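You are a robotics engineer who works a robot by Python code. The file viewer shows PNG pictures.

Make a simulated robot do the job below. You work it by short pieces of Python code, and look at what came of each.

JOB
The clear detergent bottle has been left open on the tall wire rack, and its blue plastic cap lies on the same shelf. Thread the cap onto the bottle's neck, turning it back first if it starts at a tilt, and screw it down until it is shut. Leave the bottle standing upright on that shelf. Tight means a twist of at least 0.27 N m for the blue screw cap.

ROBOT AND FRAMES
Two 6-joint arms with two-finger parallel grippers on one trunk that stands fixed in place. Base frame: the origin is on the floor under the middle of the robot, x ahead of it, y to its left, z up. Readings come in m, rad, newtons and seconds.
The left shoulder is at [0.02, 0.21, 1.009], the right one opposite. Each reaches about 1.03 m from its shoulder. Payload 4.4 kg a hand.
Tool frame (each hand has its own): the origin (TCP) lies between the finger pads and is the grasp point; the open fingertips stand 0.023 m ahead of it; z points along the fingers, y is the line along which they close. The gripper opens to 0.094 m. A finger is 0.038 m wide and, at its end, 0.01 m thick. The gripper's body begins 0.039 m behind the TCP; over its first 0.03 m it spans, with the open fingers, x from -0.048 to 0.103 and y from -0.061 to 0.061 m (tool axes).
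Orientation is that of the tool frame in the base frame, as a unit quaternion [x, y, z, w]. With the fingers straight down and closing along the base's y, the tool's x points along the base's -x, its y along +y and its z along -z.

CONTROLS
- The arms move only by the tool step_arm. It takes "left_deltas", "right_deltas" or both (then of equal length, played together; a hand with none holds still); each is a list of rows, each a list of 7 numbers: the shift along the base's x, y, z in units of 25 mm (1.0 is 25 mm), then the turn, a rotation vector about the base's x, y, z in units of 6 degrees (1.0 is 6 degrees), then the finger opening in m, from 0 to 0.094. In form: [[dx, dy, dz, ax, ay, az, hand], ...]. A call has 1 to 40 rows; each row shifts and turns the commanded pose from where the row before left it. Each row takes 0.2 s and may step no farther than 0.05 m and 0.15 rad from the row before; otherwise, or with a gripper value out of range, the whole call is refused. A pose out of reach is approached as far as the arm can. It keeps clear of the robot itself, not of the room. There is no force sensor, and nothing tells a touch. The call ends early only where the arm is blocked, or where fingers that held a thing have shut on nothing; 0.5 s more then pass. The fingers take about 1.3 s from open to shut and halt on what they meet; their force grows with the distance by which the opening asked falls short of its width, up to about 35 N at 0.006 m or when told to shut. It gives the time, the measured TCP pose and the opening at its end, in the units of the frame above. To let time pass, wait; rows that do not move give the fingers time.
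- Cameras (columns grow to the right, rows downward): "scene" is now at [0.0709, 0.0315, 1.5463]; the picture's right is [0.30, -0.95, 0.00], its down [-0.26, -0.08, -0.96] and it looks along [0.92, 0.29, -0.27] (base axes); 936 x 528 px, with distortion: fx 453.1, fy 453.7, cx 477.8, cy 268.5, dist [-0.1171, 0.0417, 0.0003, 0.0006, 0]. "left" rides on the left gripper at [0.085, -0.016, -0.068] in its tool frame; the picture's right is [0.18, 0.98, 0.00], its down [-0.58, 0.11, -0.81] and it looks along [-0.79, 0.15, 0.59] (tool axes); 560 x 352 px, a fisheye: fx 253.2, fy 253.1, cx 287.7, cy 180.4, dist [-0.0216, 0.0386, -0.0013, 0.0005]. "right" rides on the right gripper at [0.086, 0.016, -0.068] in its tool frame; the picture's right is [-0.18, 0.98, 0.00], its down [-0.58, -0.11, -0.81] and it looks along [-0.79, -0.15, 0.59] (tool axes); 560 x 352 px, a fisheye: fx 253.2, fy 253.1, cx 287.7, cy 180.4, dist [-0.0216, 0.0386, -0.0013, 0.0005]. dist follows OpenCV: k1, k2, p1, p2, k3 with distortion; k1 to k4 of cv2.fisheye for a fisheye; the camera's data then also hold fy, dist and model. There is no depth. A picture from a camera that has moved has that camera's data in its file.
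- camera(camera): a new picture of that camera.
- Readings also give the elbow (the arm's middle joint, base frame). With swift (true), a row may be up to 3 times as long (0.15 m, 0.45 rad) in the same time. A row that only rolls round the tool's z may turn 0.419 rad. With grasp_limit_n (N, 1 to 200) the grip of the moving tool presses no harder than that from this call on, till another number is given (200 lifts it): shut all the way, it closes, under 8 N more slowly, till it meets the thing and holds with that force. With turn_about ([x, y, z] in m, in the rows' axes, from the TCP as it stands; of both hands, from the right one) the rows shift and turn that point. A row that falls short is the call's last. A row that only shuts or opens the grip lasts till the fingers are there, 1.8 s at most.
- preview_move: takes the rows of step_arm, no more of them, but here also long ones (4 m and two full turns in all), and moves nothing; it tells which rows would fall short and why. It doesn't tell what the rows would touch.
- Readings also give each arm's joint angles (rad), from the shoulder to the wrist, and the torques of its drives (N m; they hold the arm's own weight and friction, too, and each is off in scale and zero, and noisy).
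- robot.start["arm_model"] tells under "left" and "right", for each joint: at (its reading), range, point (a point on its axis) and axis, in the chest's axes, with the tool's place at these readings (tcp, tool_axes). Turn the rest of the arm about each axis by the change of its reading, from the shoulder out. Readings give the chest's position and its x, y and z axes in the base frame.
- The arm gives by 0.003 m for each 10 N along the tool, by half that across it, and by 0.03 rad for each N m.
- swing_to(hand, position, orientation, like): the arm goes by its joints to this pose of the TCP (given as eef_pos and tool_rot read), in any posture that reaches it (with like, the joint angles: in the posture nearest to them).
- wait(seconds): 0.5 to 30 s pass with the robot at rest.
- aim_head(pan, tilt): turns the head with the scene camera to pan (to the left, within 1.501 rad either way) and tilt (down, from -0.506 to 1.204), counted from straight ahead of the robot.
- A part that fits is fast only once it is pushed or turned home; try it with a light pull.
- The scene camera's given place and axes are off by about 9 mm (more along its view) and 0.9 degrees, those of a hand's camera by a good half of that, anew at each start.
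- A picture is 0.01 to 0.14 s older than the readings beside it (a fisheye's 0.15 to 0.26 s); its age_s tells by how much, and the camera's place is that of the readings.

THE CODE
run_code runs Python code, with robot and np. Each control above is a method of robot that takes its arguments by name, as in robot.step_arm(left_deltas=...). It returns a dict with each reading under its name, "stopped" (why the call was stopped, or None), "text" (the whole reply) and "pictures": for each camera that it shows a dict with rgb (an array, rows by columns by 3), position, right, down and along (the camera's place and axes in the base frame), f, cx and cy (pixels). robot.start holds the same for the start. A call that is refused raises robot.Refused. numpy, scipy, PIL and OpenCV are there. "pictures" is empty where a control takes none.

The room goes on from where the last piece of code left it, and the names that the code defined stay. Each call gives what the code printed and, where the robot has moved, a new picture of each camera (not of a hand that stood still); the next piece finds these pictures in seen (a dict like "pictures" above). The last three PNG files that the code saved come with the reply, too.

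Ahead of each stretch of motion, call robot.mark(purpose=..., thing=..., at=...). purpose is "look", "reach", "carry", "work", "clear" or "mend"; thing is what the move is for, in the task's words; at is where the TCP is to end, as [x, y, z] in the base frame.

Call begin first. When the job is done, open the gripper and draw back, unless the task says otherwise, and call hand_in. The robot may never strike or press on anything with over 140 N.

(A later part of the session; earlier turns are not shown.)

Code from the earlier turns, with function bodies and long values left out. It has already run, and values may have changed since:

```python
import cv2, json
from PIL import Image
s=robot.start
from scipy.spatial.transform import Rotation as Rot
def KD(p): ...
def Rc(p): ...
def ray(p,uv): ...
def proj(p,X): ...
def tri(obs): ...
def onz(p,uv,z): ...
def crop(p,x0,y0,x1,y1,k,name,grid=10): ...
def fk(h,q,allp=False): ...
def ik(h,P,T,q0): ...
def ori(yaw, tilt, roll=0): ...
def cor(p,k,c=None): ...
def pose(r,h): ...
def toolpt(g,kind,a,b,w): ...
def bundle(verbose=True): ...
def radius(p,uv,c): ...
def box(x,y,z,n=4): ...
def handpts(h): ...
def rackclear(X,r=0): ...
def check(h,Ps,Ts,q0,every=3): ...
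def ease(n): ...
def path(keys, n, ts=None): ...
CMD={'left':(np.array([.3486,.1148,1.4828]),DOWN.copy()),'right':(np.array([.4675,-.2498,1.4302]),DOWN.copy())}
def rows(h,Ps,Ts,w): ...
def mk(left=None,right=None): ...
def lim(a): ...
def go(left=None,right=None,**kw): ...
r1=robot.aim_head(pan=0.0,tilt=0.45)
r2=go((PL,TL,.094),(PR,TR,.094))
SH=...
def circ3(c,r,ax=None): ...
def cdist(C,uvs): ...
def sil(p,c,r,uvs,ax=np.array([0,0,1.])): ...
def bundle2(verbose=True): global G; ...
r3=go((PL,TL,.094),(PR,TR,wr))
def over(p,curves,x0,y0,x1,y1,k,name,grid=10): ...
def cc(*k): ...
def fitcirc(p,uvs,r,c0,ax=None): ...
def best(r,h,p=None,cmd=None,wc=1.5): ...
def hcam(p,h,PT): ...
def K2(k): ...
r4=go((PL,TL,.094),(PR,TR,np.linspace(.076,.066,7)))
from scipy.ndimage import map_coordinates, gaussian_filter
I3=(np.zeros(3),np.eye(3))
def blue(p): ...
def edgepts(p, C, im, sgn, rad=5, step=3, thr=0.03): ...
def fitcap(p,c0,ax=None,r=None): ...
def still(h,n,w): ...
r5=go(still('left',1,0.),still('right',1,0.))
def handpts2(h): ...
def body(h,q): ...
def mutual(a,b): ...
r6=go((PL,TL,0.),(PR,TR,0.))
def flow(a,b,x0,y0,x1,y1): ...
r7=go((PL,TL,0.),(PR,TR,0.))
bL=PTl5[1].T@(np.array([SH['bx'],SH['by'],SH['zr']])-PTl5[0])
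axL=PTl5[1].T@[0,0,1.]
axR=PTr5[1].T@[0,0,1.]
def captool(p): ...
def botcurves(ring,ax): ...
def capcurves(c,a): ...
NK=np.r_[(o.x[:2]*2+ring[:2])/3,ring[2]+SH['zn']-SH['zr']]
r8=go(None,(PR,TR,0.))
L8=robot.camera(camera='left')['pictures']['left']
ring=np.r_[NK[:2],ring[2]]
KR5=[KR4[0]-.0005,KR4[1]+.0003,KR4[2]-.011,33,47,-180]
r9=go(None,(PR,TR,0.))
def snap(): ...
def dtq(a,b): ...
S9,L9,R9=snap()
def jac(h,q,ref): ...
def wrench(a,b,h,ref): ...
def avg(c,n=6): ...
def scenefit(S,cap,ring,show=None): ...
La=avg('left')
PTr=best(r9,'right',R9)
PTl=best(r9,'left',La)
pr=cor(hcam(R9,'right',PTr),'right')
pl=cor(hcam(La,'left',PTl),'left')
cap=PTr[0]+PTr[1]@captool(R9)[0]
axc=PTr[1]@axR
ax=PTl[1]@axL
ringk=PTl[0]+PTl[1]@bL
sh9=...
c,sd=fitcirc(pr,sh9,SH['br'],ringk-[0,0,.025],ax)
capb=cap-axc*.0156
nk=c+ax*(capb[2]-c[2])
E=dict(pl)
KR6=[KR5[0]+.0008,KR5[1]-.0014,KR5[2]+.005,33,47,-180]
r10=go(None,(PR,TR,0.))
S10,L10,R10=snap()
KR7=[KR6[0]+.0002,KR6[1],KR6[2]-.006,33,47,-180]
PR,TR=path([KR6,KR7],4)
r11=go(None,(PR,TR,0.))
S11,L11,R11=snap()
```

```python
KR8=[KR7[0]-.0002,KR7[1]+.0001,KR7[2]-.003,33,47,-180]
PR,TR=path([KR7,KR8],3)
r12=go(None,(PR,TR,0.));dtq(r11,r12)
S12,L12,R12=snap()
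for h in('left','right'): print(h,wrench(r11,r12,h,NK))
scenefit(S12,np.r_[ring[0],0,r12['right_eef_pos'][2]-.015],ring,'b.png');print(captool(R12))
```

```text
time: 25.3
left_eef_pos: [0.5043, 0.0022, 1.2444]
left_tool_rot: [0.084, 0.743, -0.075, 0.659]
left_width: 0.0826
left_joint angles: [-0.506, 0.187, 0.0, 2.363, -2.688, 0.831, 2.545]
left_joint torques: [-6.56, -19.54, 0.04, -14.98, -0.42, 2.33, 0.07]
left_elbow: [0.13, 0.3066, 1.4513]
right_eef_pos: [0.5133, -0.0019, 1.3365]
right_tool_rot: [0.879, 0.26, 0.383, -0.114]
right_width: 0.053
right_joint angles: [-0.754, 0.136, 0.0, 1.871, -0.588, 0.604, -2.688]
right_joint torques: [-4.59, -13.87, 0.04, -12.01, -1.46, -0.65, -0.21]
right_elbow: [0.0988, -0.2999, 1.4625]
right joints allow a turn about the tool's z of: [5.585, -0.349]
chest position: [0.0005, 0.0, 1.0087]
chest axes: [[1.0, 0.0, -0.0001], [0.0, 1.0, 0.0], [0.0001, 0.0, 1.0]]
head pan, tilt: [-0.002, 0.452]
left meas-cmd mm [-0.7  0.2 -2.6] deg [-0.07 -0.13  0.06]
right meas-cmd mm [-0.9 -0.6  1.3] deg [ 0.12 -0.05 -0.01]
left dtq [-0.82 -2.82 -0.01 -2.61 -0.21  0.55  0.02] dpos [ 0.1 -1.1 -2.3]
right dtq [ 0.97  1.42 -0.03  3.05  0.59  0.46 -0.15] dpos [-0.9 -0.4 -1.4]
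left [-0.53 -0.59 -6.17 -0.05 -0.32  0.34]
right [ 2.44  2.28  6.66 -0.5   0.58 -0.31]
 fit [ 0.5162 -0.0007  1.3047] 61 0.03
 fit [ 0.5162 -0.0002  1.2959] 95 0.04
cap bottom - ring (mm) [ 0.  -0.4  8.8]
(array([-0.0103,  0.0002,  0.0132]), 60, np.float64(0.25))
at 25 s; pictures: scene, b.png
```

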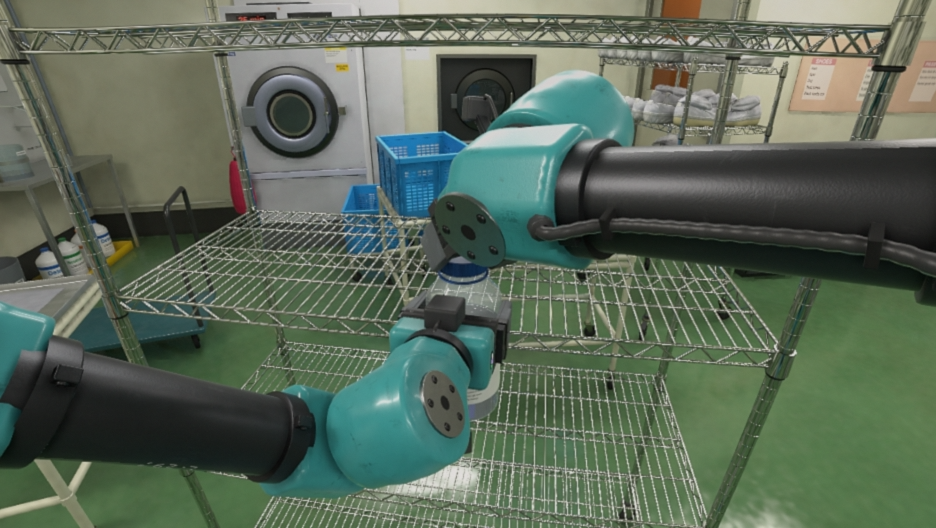

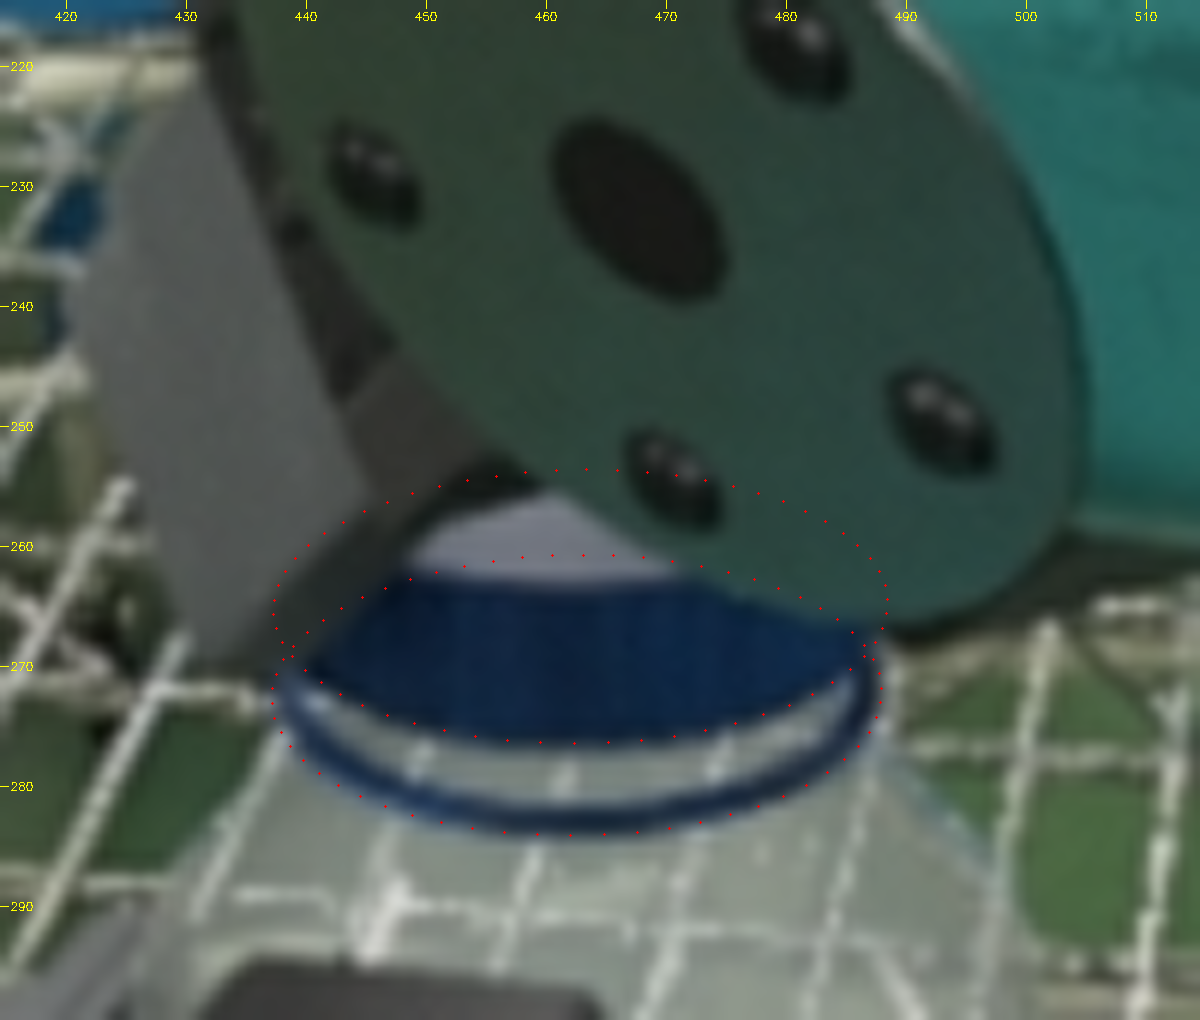

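```python
capT=np.array(KR7[:3])+ori(33,47,-180)@[-.0101,0,.0131]+[-.0001,.0002,0];print(capT)
KR9=[capT[0],capT[1],capT[2]+.0095,30,0,-180]
PR,TR=path([KR8,[(KR8[0]+KR9[0])/2,(KR8[1]+KR9[1])/2,KR8[2]+.004,31.5,23.5,-180],KR9],9)
PR=np.vstack([[KR8[:3]],PR]);TR=[ori(*KR8[3:])]+TR
qr=check('right',PR,TR,r12['right_joint angles']);print(np.round([mutual(np.array(r12['left_joint angles']),y) for y in qr],3));lim(mk(None,(PR,TR,.068)))
robot.mark(purpose='reach',thing='blue cap, from above for screwing',at=[float(x) for x in KR9[:3]])
r13=go(None,(PR,TR,.068))
```

```text
[0.5165 0.0002 1.3219]
0 [ 0.514 -0.001  1.335] [-0.76  0.14  0.    1.87 -0.59  0.61 -2.68] e 0.0 clr [0.105 0.218 0.364] elb [ 0.1  -0.3   1.46]
3 [ 0.515 -0.001  1.339] [-0.77  0.21  0.    1.69 -0.43  0.93 -2.82] e 0.0 clr [0.09  0.224 0.366] elb [ 0.12 -0.27  1.46]
6 [ 0.516 -0.     1.338] [-0.76  0.35  0.    1.44 -0.31  1.37 -2.89] e 0.0 clr [0.063 0.223 0.37 ] elb [ 0.16 -0.23  1.46]
9 [0.517 0.    1.331] [-0.75  0.45  0.    1.3  -0.25  1.64 -2.9 ] e 0.0 clr [0.067 0.215 0.374] elb [ 0.2  -0.19  1.44]
[0.024 0.024 0.025 0.025 0.023 0.021 0.019 0.017 0.015 0.014]
right_deltas 10 max step 0.0023 rot 0.118
time: 27.9
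left_eef_pos: [0.5045, 0.0017, 1.2459]
left_tool_rot: [0.084, 0.744, -0.074, 0.659]
left_width: 0.0826
left_joint angles: [-0.508, 0.185, 0.0, 2.361, -2.686, 0.827, 2.541]
left_joint torques: [-5.76, -17.37, 0.13, -13.39, -0.35, 1.81, 0.08]
left_elbow: [0.1291, 0.3075, 1.4528]
right_eef_pos: [0.5186, 0.0003, 1.3305]
right_tool_rot: [0.966, 0.26, -0.001, 0.001]
right_width: 0.0684
right_joint angles: [-0.749, 0.45, 0.0, 1.295, -0.255, 1.641, -2.906]
right_joint torques: [-8.87, -28.24, 0.12, -13.22, -1.52, -0.08, -0.09]
right_elbow: [0.1974, -0.1929, 1.444]
right joints allow a turn about the tool's z of: [5.76, 0.0]
chest position: [0.0005, 0.0, 1.0087]
chest axes: [[1.0, 0.0, -0.0001], [0.0, 1.0, 0.0], [0.0001, 0.0, 1.0]]
head pan, tilt: [-0.002, 0.452]
left meas-cmd mm [-0.5 -0.3 -1.1] deg [ 0.02 -0.07  0.15]
right meas-cmd mm [ 2.1  0.1 -0.9] deg [-0.14  0.08  0.13]
at 28 s; pictures: scene, right
```

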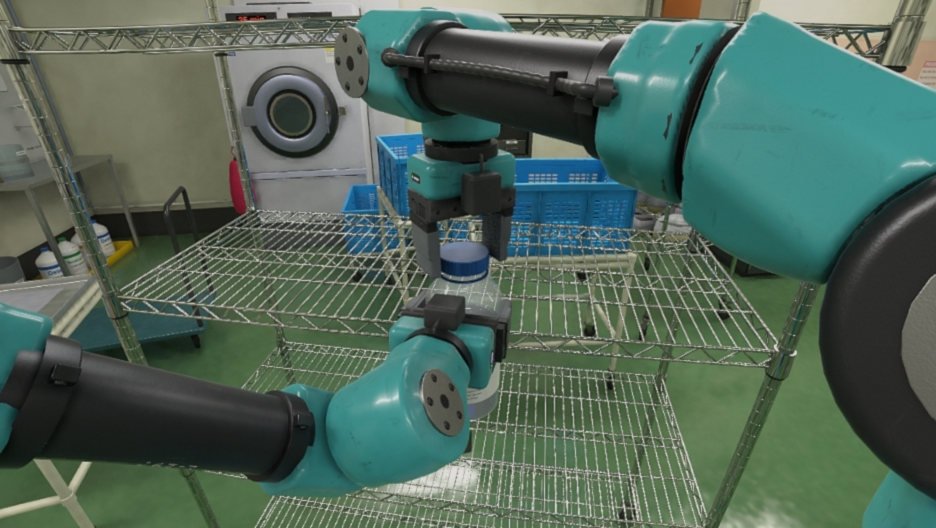

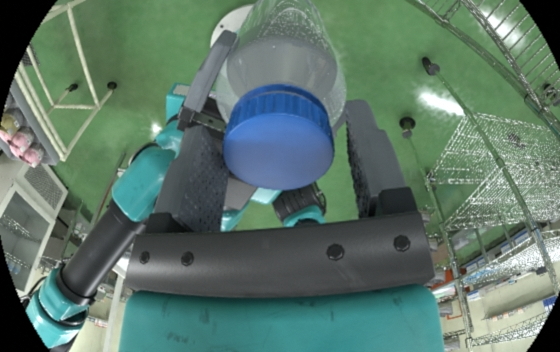

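```python
S13,R13=avg('scene',4),avg('right',4)
scenefit(S13,np.r_[ring[0],0,1.322],ring)
crop(S13,405,205,525,300,10,'b.png')
pt=cor(hcam(R13,'right',I3),'right')
over(pt,[circ3([0,0,.0095],SH['cr']),circ3([0,0,.0251],SH['cr'])],205,70,365,205,8,'a.png')
```

```text
fit [ 0.5162 -0.0009  1.3059] 65 0.09
 fit [ 0.5162 -0.0001  1.2971] 79 0.15
cap bottom - ring (mm) [ 0.  -0.8  8.7]
at 28 s; pictures: b.png, a.png
```

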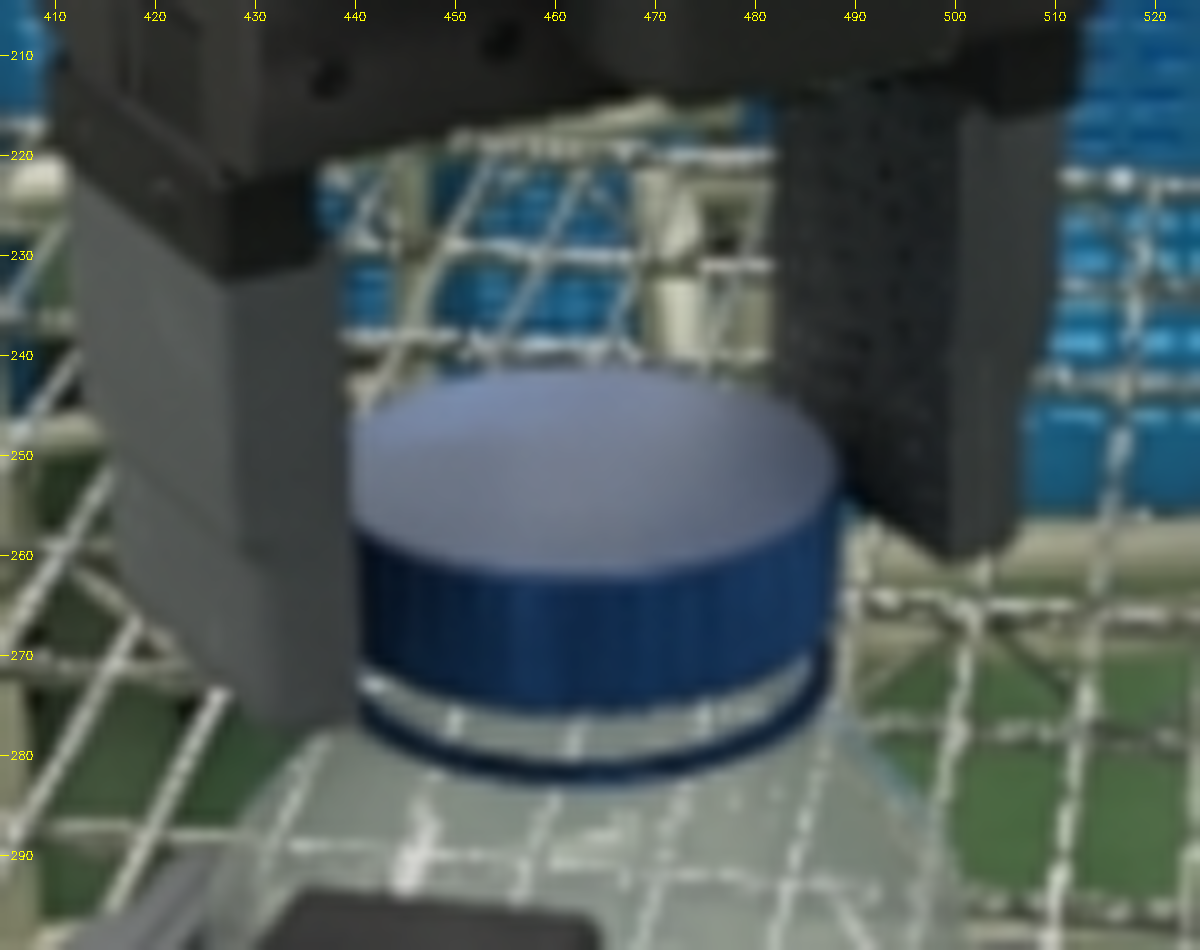

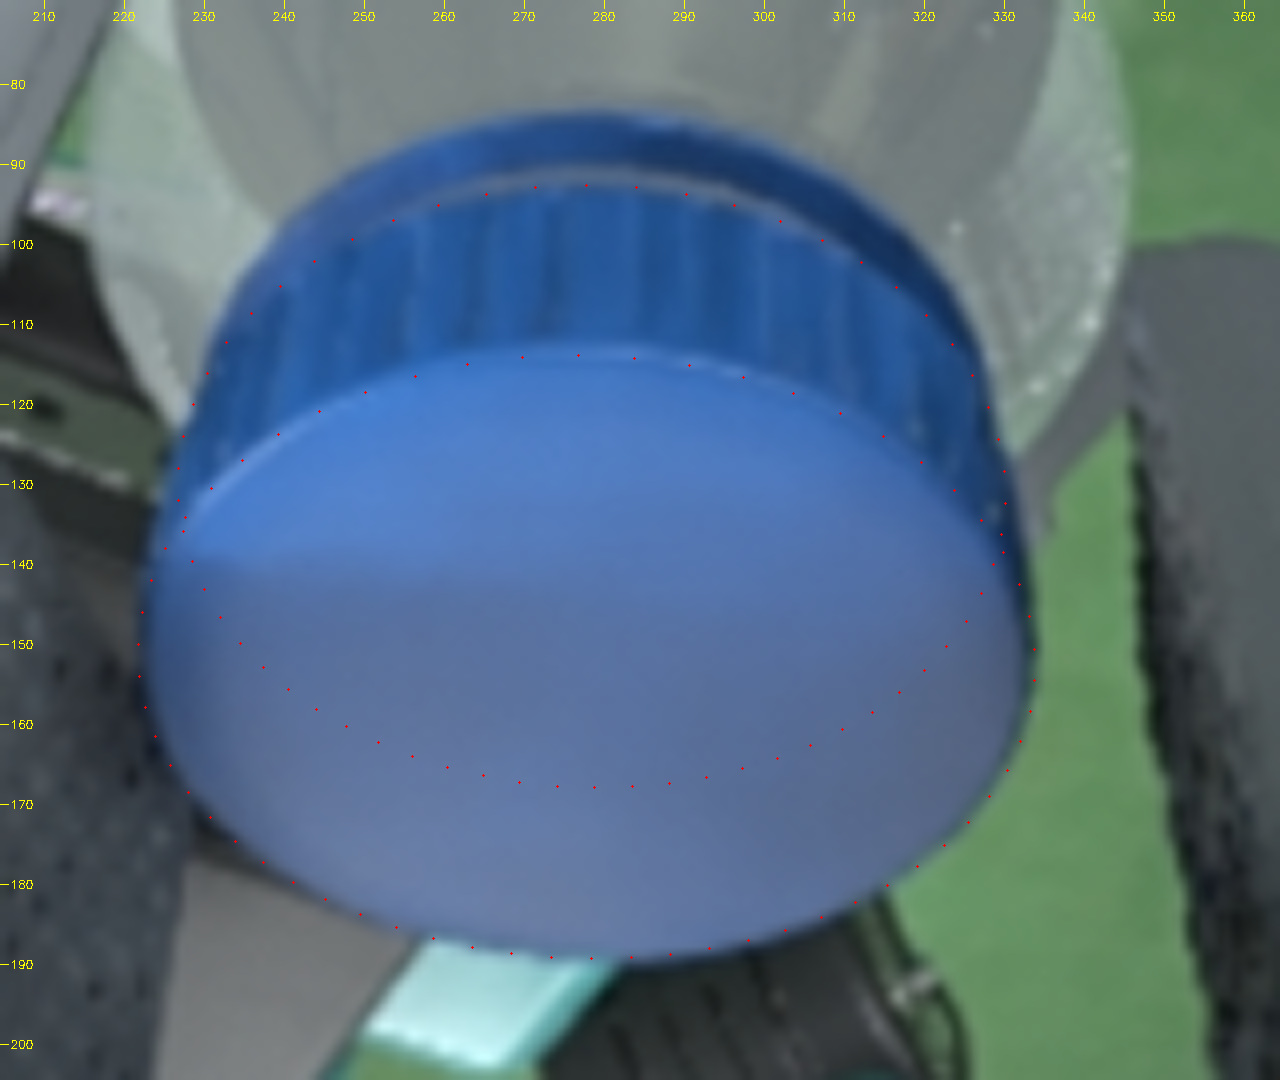

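```python
KC=list(KR9)
def turn(deg,dz,n,w=0.,**kw):
    global KC
    K=list(KC);K[5]+=deg;K[2]+=dz;t=np.arange(1,n+1)/n
    Ks=np.array(KC)+t[:,None]*(np.array(K)-KC);r=go(None,(Ks[:,:3],[ori(*k[3:]) for k in Ks],w),**kw);KC=K;return r
def report(r,base):
    dtq(base,r)
    for h in('left',): print(h,wrench(base,r,h,NK))
    S,L,R=snap();scenefit(S,np.r_[ring[0],0,r['right_eef_pos'][2]-.009],ring);print('label',flow(L8,L,210,70,400,135),'turned',KC[5]+180)
    crop(S,405,205,525,300,7,'b.png');crop(R,205,70,365,205,6,'a.png');return S,L,R
robot.mark(purpose='work',thing='blue cap, screw it down',at=[float(KR9[0]),float(KR9[1]),float(KR9[2]-.005)])
r14=go(None,still('right',1,0.),grasp_limit_n=18);R14=robot.camera(camera='right')['pictures']['right']
r15=turn(120,-.003,15)
S15,L15,R15=report(r15,r13)
```

```text
time: 29.1
left_eef_pos: [0.5045, 0.0017, 1.2458]
left_tool_rot: [0.085, 0.744, -0.075, 0.659]
left_width: 0.0826
left_joint angles: [-0.508, 0.185, 0.0, 2.361, -2.686, 0.826, 2.539]
left_joint torques: [-6.0, -17.53, -0.19, -13.26, -0.28, 1.93, 0.12]
left_elbow: [0.1291, 0.3075, 1.4528]
right_eef_pos: [0.5186, 0.0, 1.3306]
right_tool_rot: [0.966, 0.26, -0.001, 0.0]
right_width: 0.0531
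right_joint angles: [-0.747, 0.45, 0.0, 1.293, -0.255, 1.642, -2.906]
right_joint torques: [-8.66, -26.59, 0.04, -13.2, -1.52, -0.13, -0.08]
right_elbow: [0.1974, -0.1929, 1.444]
right joints allow a turn about the tool's z of: [5.76, 0.0]
chest position: [0.0005, 0.0, 1.0087]
chest axes: [[1.0, 0.0, -0.0001], [0.0, 1.0, 0.0], [0.0001, 0.0, 1.0]]
head pan, tilt: [-0.002, 0.452]
left meas-cmd mm [-0.5 -0.3 -1.2] deg [ 0.01 -0.07 -0.01]
right meas-cmd mm [ 2.1 -0.2 -0.8] deg [-0.03  0.11  0.13]
time: 32.5
left_eef_pos: [0.5046, 0.0021, 1.2454]
left_tool_rot: [0.083, 0.745, -0.077, 0.658]
left_width: 0.0826
left_joint angles: [-0.506, 0.185, 0.0, 2.361, -2.688, 0.826, 2.546]
left_joint torques: [-7.97, -18.86, 0.26, -14.46, -0.9, 2.06, -0.02]
left_elbow: [0.1291, 0.3075, 1.4528]
right_eef_pos: [0.518, -0.0004, 1.3288]
right_tool_rot: [-0.705, 0.709, -0.001, -0.002]
right_width: 0.0531
right_joint angles: [-0.749, 0.449, 0.0, 1.302, -0.257, 1.637, -0.803]
right_joint torques: [-9.96, -23.43, 0.04, -11.82, -0.76, -0.65, -0.03]
right_elbow: [0.1991, -0.1962, 1.4413]
right joints allow a turn about the tool's z of: [3.665, -2.094]
chest position: [0.0005, 0.0, 1.0087]
chest axes: [[1.0, 0.0, -0.0001], [0.0, 1.0, 0.0], [0.0001, 0.0, 1.0]]
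head pan, tilt: [-0.002, 0.452]
left meas-cmd mm [-0.4  0.1 -1.6] deg [-0.29  0.13  0.01]
right meas-cmd mm [ 1.5 -0.6  0.4] deg [-0.24  0.08 -0.32]
left dtq [-2.21 -1.49  0.13 -1.07 -0.55  0.25 -0.1 ] dpos [ 0.1  0.4 -0.5]
right dtq [-1.09  4.81 -0.08  1.4   0.76 -0.57  0.06] dpos [-0.6 -0.7 -1.7]
left [ 2.19  2.47 -3.85  0.02 -0.26 -0.18]
 fit [0.5162 0.0028 1.3005] 11 0.32
 fit [0.5162 0.0003 1.2967] 90 0.25
cap bottom - ring (mm) [0.  2.5 3.8]
label [-0.03  0.13] turned 120
at 32 s; pictures: scene, right, b.png, a.png
```

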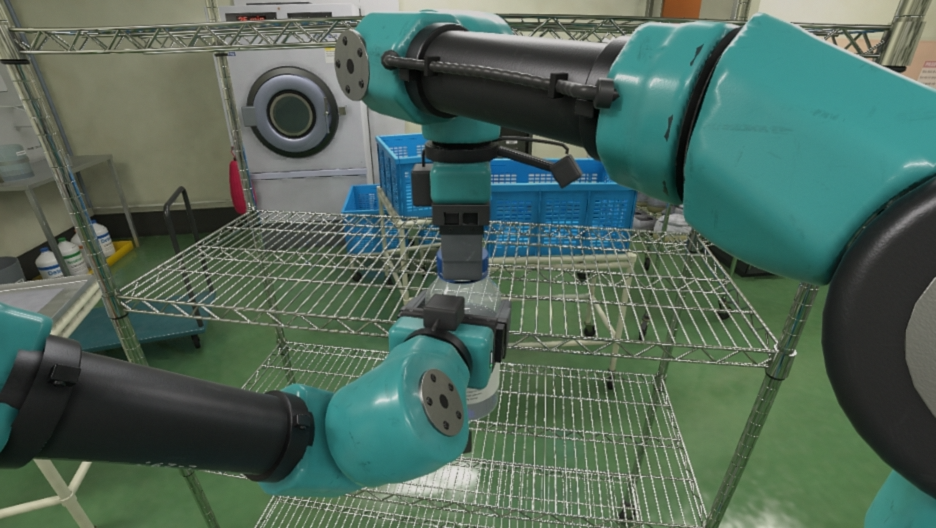

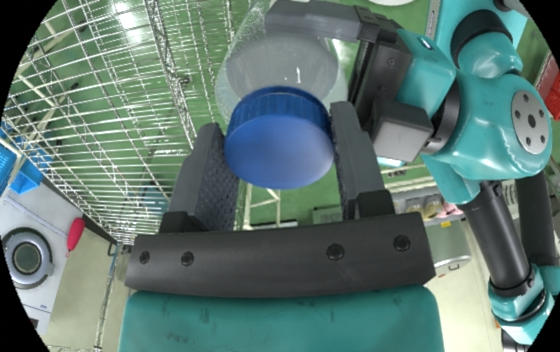

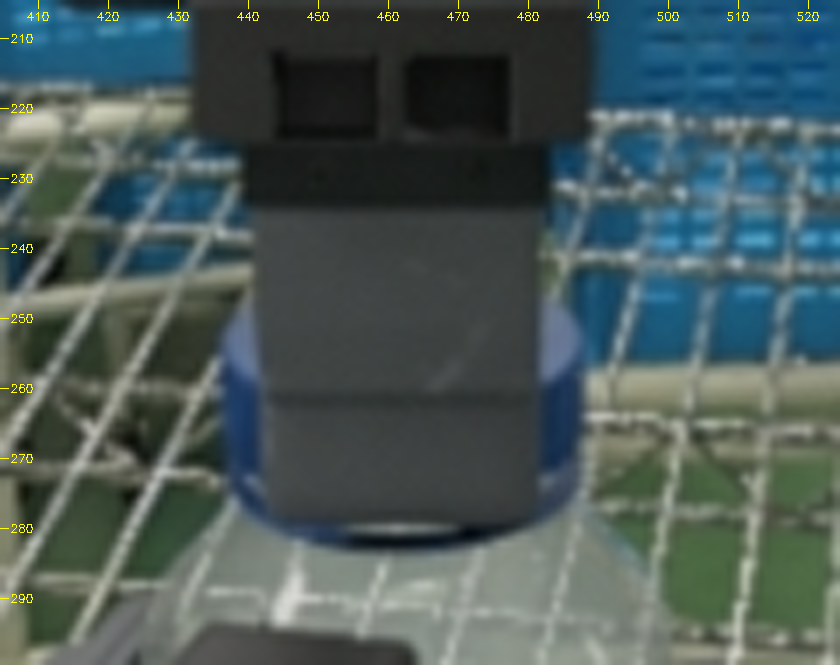

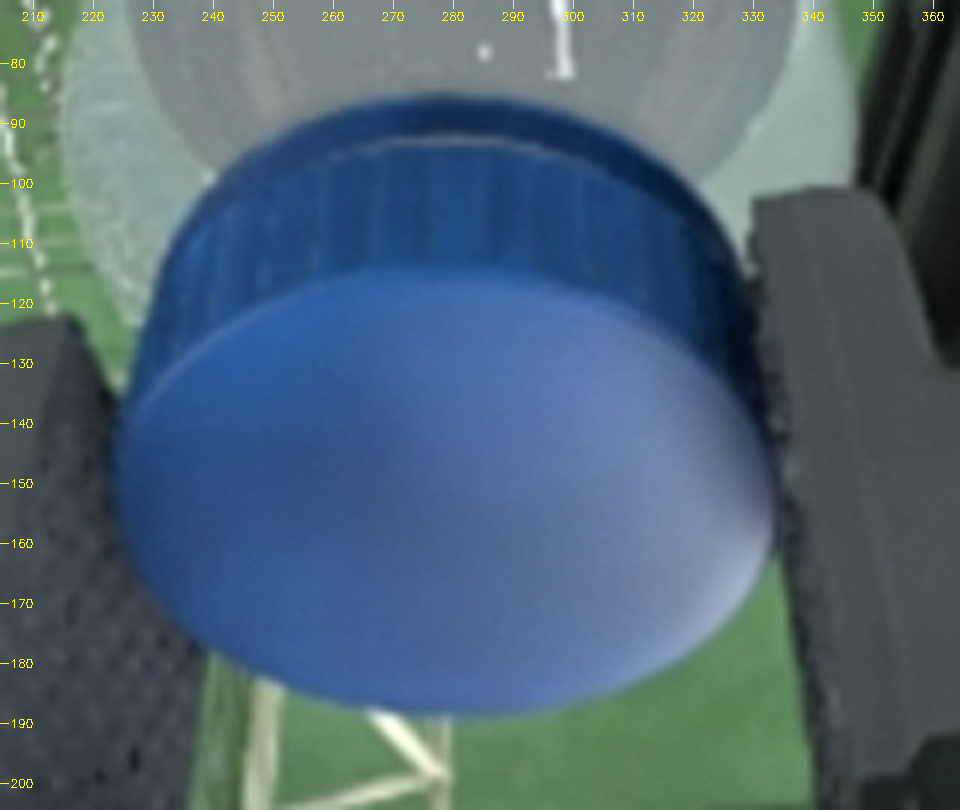

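```python
r16=turn(128,-.0013,16)
S16,L16,R16=report(r16,r13)
```

```text
time: 36.0
left_eef_pos: [0.505, 0.002, 1.2454]
left_tool_rot: [0.086, 0.745, -0.077, 0.657]
left_width: 0.0826
left_joint angles: [-0.504, 0.185, 0.0, 2.36, -2.691, 0.82, 2.543]
left_joint torques: [-7.74, -18.06, 0.41, -14.34, -0.75, 2.14, 0.05]
left_elbow: [0.1291, 0.3075, 1.4528]
right_eef_pos: [0.5164, 0.0002, 1.3274]
right_tool_rot: [0.326, 0.945, -0.004, -0.001]
right_width: 0.0531
right_joint angles: [-0.749, 0.45, 0.0, 1.304, -0.258, 1.637, 1.428]
right_joint torques: [-8.4, -23.91, 0.05, -12.43, -1.24, -0.96, 0.04]
right_elbow: [0.1962, -0.1931, 1.4429]
right joints allow a turn about the tool's z of: [1.571, -4.363]
chest position: [0.0004, 0.0, 1.0087]
chest axes: [[1.0, 0.0, -0.0001], [0.0, 1.0, -0.0001], [0.0001, 0.0001, 1.0]]
head pan, tilt: [-0.002, 0.452]
left meas-cmd mm [ 0.   0.  -1.6] deg [-0.06  0.19 -0.26]
right meas-cmd mm [-0.1 -0.   0.3] deg [-0.4   0.26 -0.07]
left dtq [-1.98 -0.69  0.28 -0.95 -0.4   0.33 -0.03] dpos [ 0.5  0.3 -0.5]
right dtq [ 0.47  4.33 -0.07  0.79  0.28 -0.88  0.13] dpos [-2.2 -0.1 -3.1]
left [ 1.28  3.53 -2.45  0.17  0.01 -0.5 ]
 fit [ 0.5162 -0.0001  1.3031] 42 0.15
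 fit [ 0.5162 -0.0008  1.2968] 66 0.06
cap bottom - ring (mm) [0.  0.7 6.3]
label [-0.02  0.14] turned 248
at 36 s; pictures: scene, right, b.png, a.png
```

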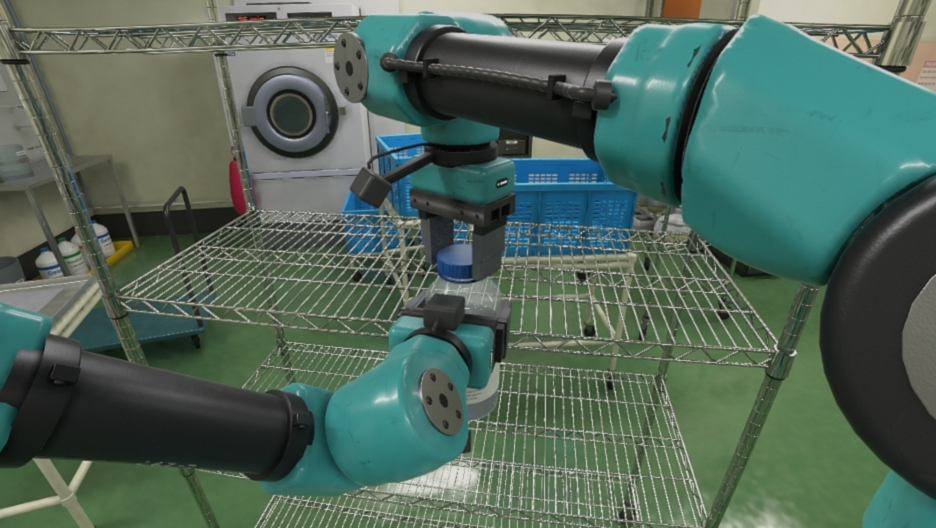

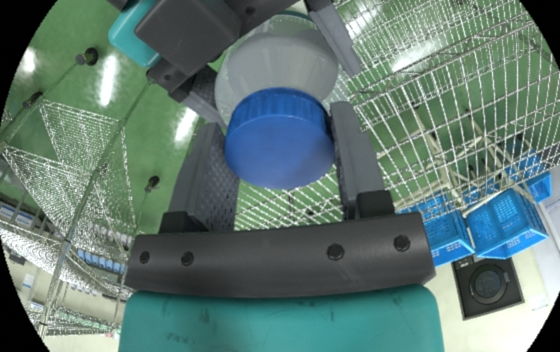

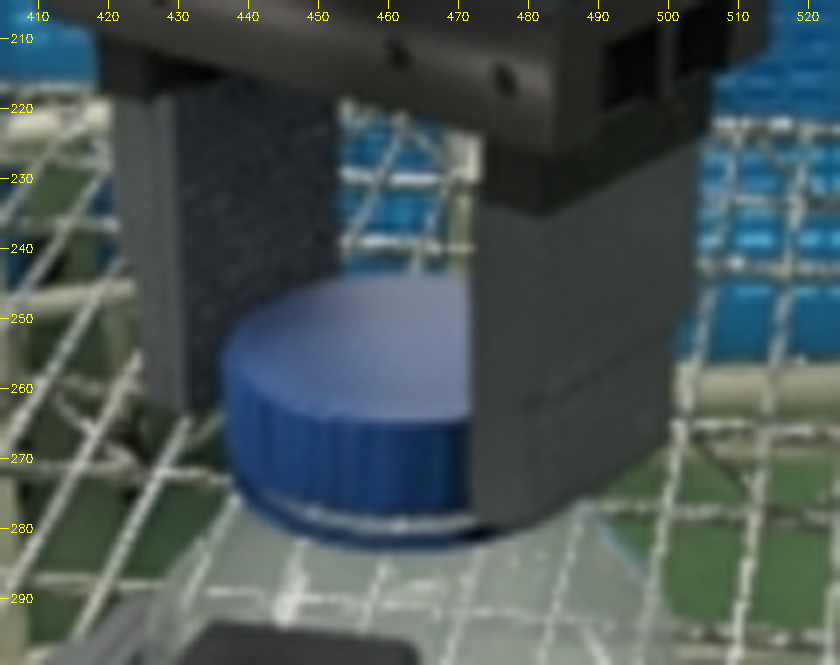

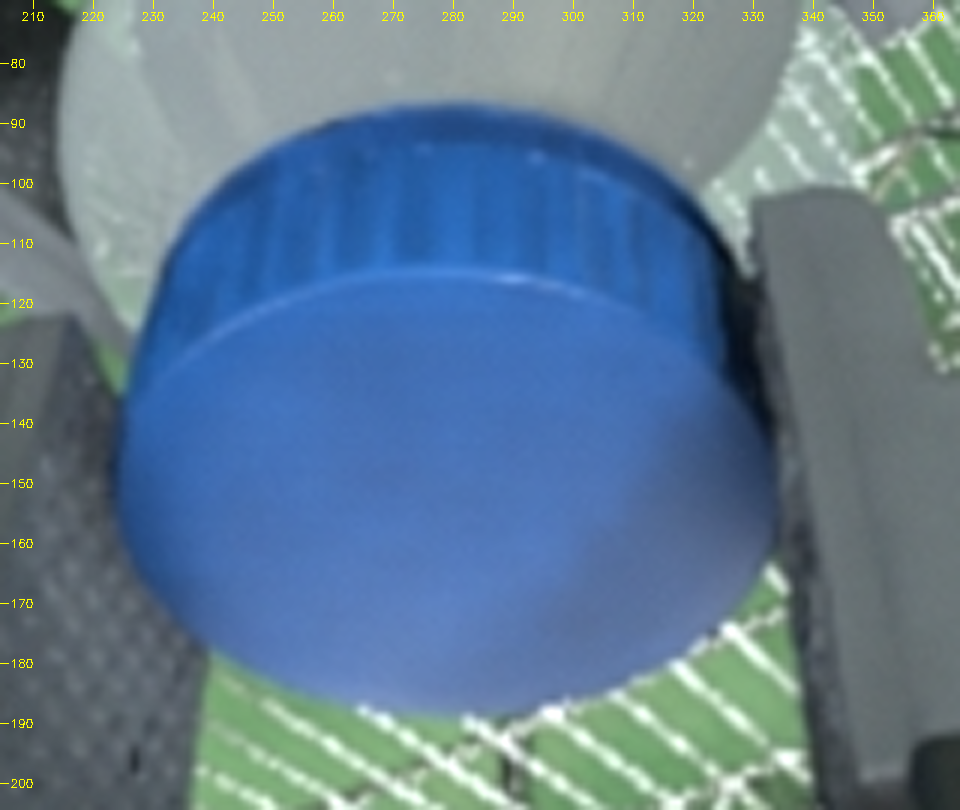

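```python
T0=np.mean([r['right_joint torques'][6] for r in(s,r1,r2,r3,r4,r5,r6,r7,r8,r13,r14)]);print('zero',T0)
for k in range(2):
    r17=turn(42,-.0004,6);tq=r17['right_joint torques'][6]-T0;print('>>> turned',KC[5]+180,'twist',round(tq,2))
    if tq>.35: break
S17,L17,R17=report(r17,r13)
```

```text
zero -0.061818181818181814
time: 37.8
left_eef_pos: [0.5045, 0.0015, 1.2463]
left_tool_rot: [0.09, 0.745, -0.08, 0.656]
left_width: 0.0826
left_joint angles: [-0.499, 0.183, 0.0, 2.358, -2.71, 0.81, 2.553]
left_joint torques: [-6.58, -19.23, 0.23, -14.62, -0.25, 2.75, 0.1]
left_elbow: [0.1297, 0.306, 1.4547]
right_eef_pos: [0.5167, 0.0001, 1.3269]
right_tool_rot: [0.638, 0.77, -0.002, 0.0]
right_width: 0.0538
right_joint angles: [-0.747, 0.447, 0.0, 1.309, -0.255, 1.63, 2.147]
right_joint torques: [-8.39, -25.16, 0.03, -11.33, -1.29, -0.63, 0.34]
right_elbow: [0.1984, -0.1977, 1.4417]
right joints allow a turn about the tool's z of: [0.698, -5.061]
chest position: [0.0005, 0.0, 1.0087]
chest axes: [[1.0, 0.0, -0.0001], [0.0, 1.0, 0.0], [0.0001, 0.0, 1.0]]
head pan, tilt: [-0.002, 0.452]
left meas-cmd mm [-0.5 -0.5 -0.7] deg [-0.    0.27 -0.83]
right meas-cmd mm [ 0.2 -0.1  0.2] deg [-0.18  0.15  0.71]
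>>> turned 290 twist 0.4
left dtq [-0.82 -1.86  0.1  -1.23  0.1   0.94  0.02] dpos [ 0.  -0.2  0.4]
right dtq [ 0.48  3.08 -0.09  1.89  0.23 -0.55  0.43] dpos [-1.9 -0.2 -3.6]
left [ 2.08  1.32 -2.95  0.03  0.05 -1.  ]
 fit [ 0.5162 -0.0014  1.2966] 26 0.03
 fit [ 0.5162 -0.0017  1.2965] 52 0.11
cap bottom - ring (mm) [0.  0.3 0.1]
label [ 0.01 -0.1 ] turned 290
at 38 s; pictures: scene, right, b.png, a.png
```

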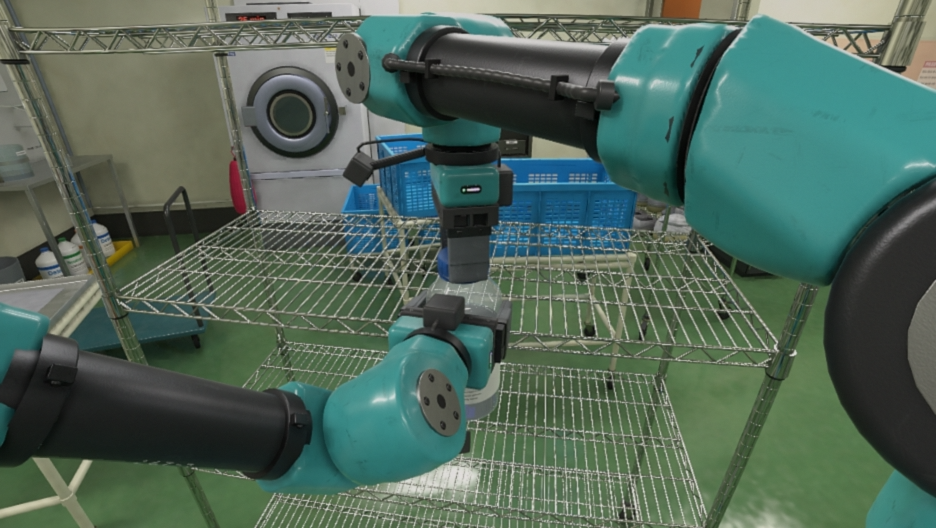

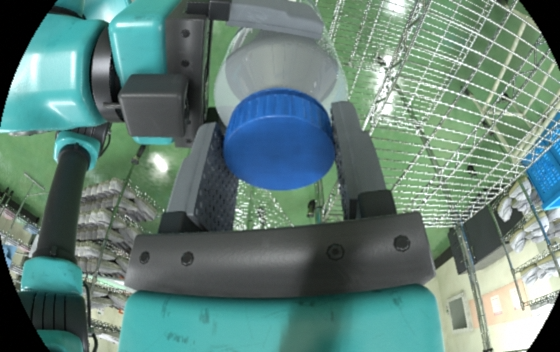

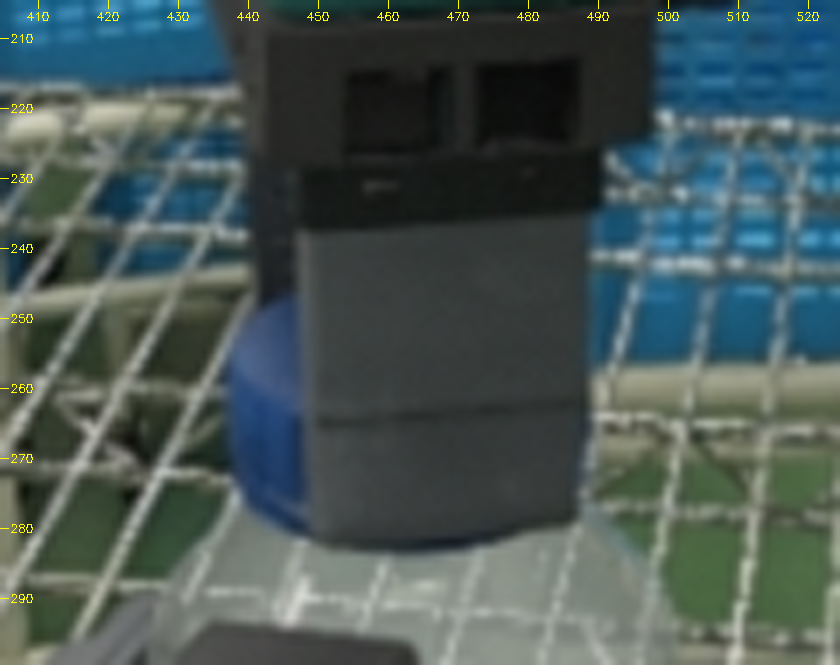

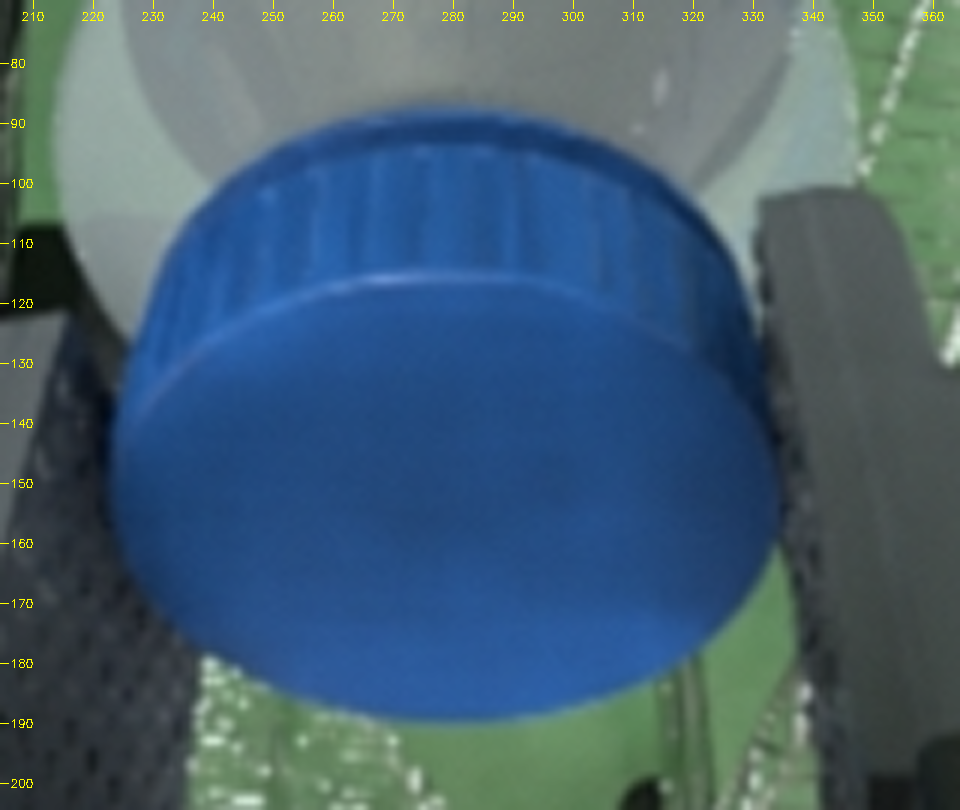

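```python
rr=robot.wait(seconds=0.5);print(rr['right_joint torques'],rr['left_joint torques'])
for h in CMD:
    P,T=pose(rr,h);print(h,'twist by wind-up N m',(Rot.from_matrix(T@CMD[h][1].T).as_rotvec()/.03).round(2))
def strip(p):
    pt=cor(hcam(p,'right',I3),'right');a=np.radians(np.arange(-70,70,.125));g=p['rgb'].astype(float).sum(2);o=[]
    for z in np.linspace(.012,.022,12):
        u=proj(pt,np.c_[SH['cr']*np.cos(a),SH['cr']*np.sin(a),0*a+z]);o.append(map_coordinates(g,[u[:,1],u[:,0]],order=3))
    o=np.array(o);o=o/gaussian_filter(o,(3,50));return np.repeat(np.clip(128+(o-1)*900,0,255),6,0)
Image.fromarray(np.vstack([strip(p) for p in(R14,R15,R16,R17)]).astype(np.uint8)).save('a.png')
crop(avg('scene'),425,235,500,295,14,'b.png');
```

```text
[-7.8, -24.38, 0.02, -11.48, -1.2, -0.38, 0.27] [-7.19, -19.13, 0.0, -14.61, -0.11, 2.65, 0.04]
left twist by wind-up N m [-0.04  0.11 -0.34]
right twist by wind-up N m [-0.1   0.09  0.41]
at 38 s; pictures: scene, a.png, b.png
```

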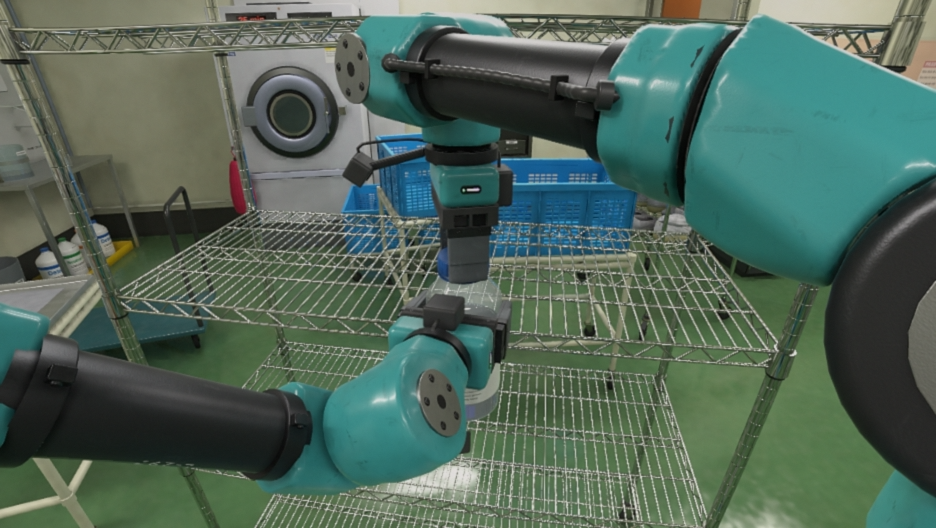

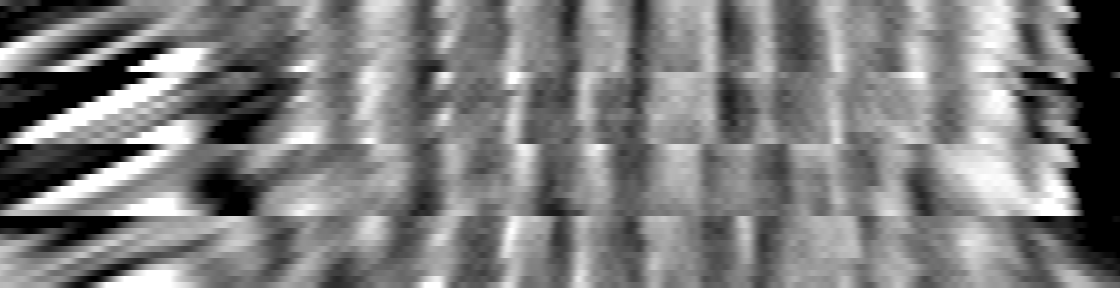

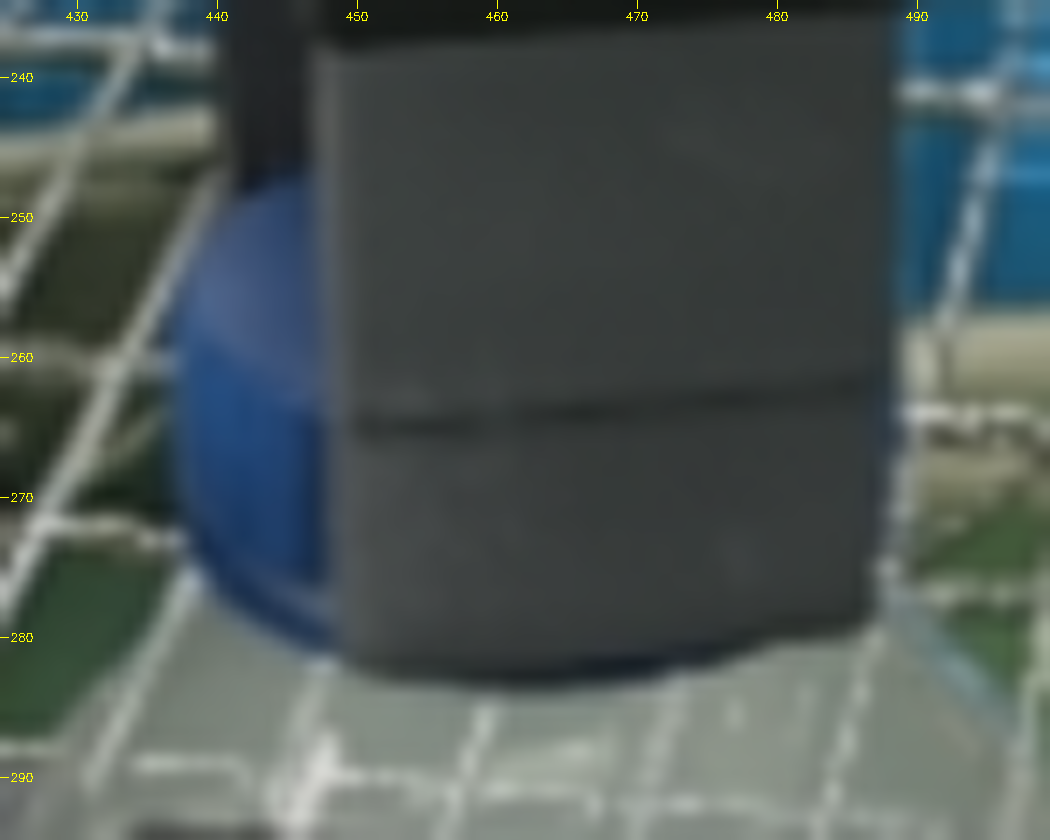

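```python
r18=turn(12,0,5,grasp_limit_n=27);print('twist',r18['right_joint torques'][6]-T0)
for h in CMD:
    P,T=pose(r18,h);print(h,'twist by wind-up N m',(Rot.from_matrix(T@CMD[h][1].T).as_rotvec()/.03).round(2))
S18,L18,R18=report(r18,r13)
Image.fromarray(np.vstack([strip(p) for p in(R16,R17,R18)]).astype(np.uint8)).save('c.png')
```

```text
time: 39.6
left_eef_pos: [0.5044, 0.0017, 1.2467]
left_tool_rot: [0.095, 0.744, -0.086, 0.656]
left_width: 0.0826
left_joint angles: [-0.49, 0.18, 0.0, 2.354, -2.737, 0.791, 2.567]
left_joint torques: [-6.66, -19.12, -0.1, -14.02, -0.06, 2.52, 0.0]
left_elbow: [0.1297, 0.3103, 1.4527]
right_eef_pos: [0.5169, 0.0006, 1.3269]
right_tool_rot: [0.706, 0.708, -0.002, -0.001]
right_width: 0.0533
right_joint angles: [-0.747, 0.449, 0.0, 1.307, -0.253, 1.632, 2.334]
right_joint torques: [-7.31, -25.48, 0.01, -13.08, -1.32, -0.85, 0.71]
right_elbow: [0.1974, -0.1934, 1.4445]
right joints allow a turn about the tool's z of: [0.524, -5.236]
chest position: [0.0004, 0.0, 1.0087]
chest axes: [[1.0, 0.0, -0.0001], [0.0, 1.0, 0.0], [0.0001, 0.0, 1.0]]
head pan, tilt: [-0.002, 0.452]
left meas-cmd mm [-0.6 -0.3 -0.3] deg [-0.14  0.21 -1.72]
right meas-cmd mm [0.4 0.4 0.2] deg [-0.08  0.24  2.16]
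twist 0.7718181818181817
left twist by wind-up N m [-0.08  0.12 -1.  ]
right twist by wind-up N m [-0.04  0.14  1.26]
left dtq [-0.9  -1.75 -0.23 -0.63  0.29  0.71 -0.08] dpos [-0.1  0.   0.8]
right dtq [ 1.56  2.76 -0.11  0.14  0.2  -0.77  0.8 ] dpos [-1.7  0.3 -3.6]
left [ 3.44  1.63 -3.2  -0.2  -0.45 -1.37]
 fit [ 0.5162 -0.0006  1.297 ] 20 0.13
 fit [ 0.5162 -0.0001  1.2968] 50 0.34
cap bottom - ring (mm) [ 0.  -0.5  0.2]
label [ 0.02 -0.11] turned 302
at 40 s; pictures: scene, right, b.png, a.png, c.png
```

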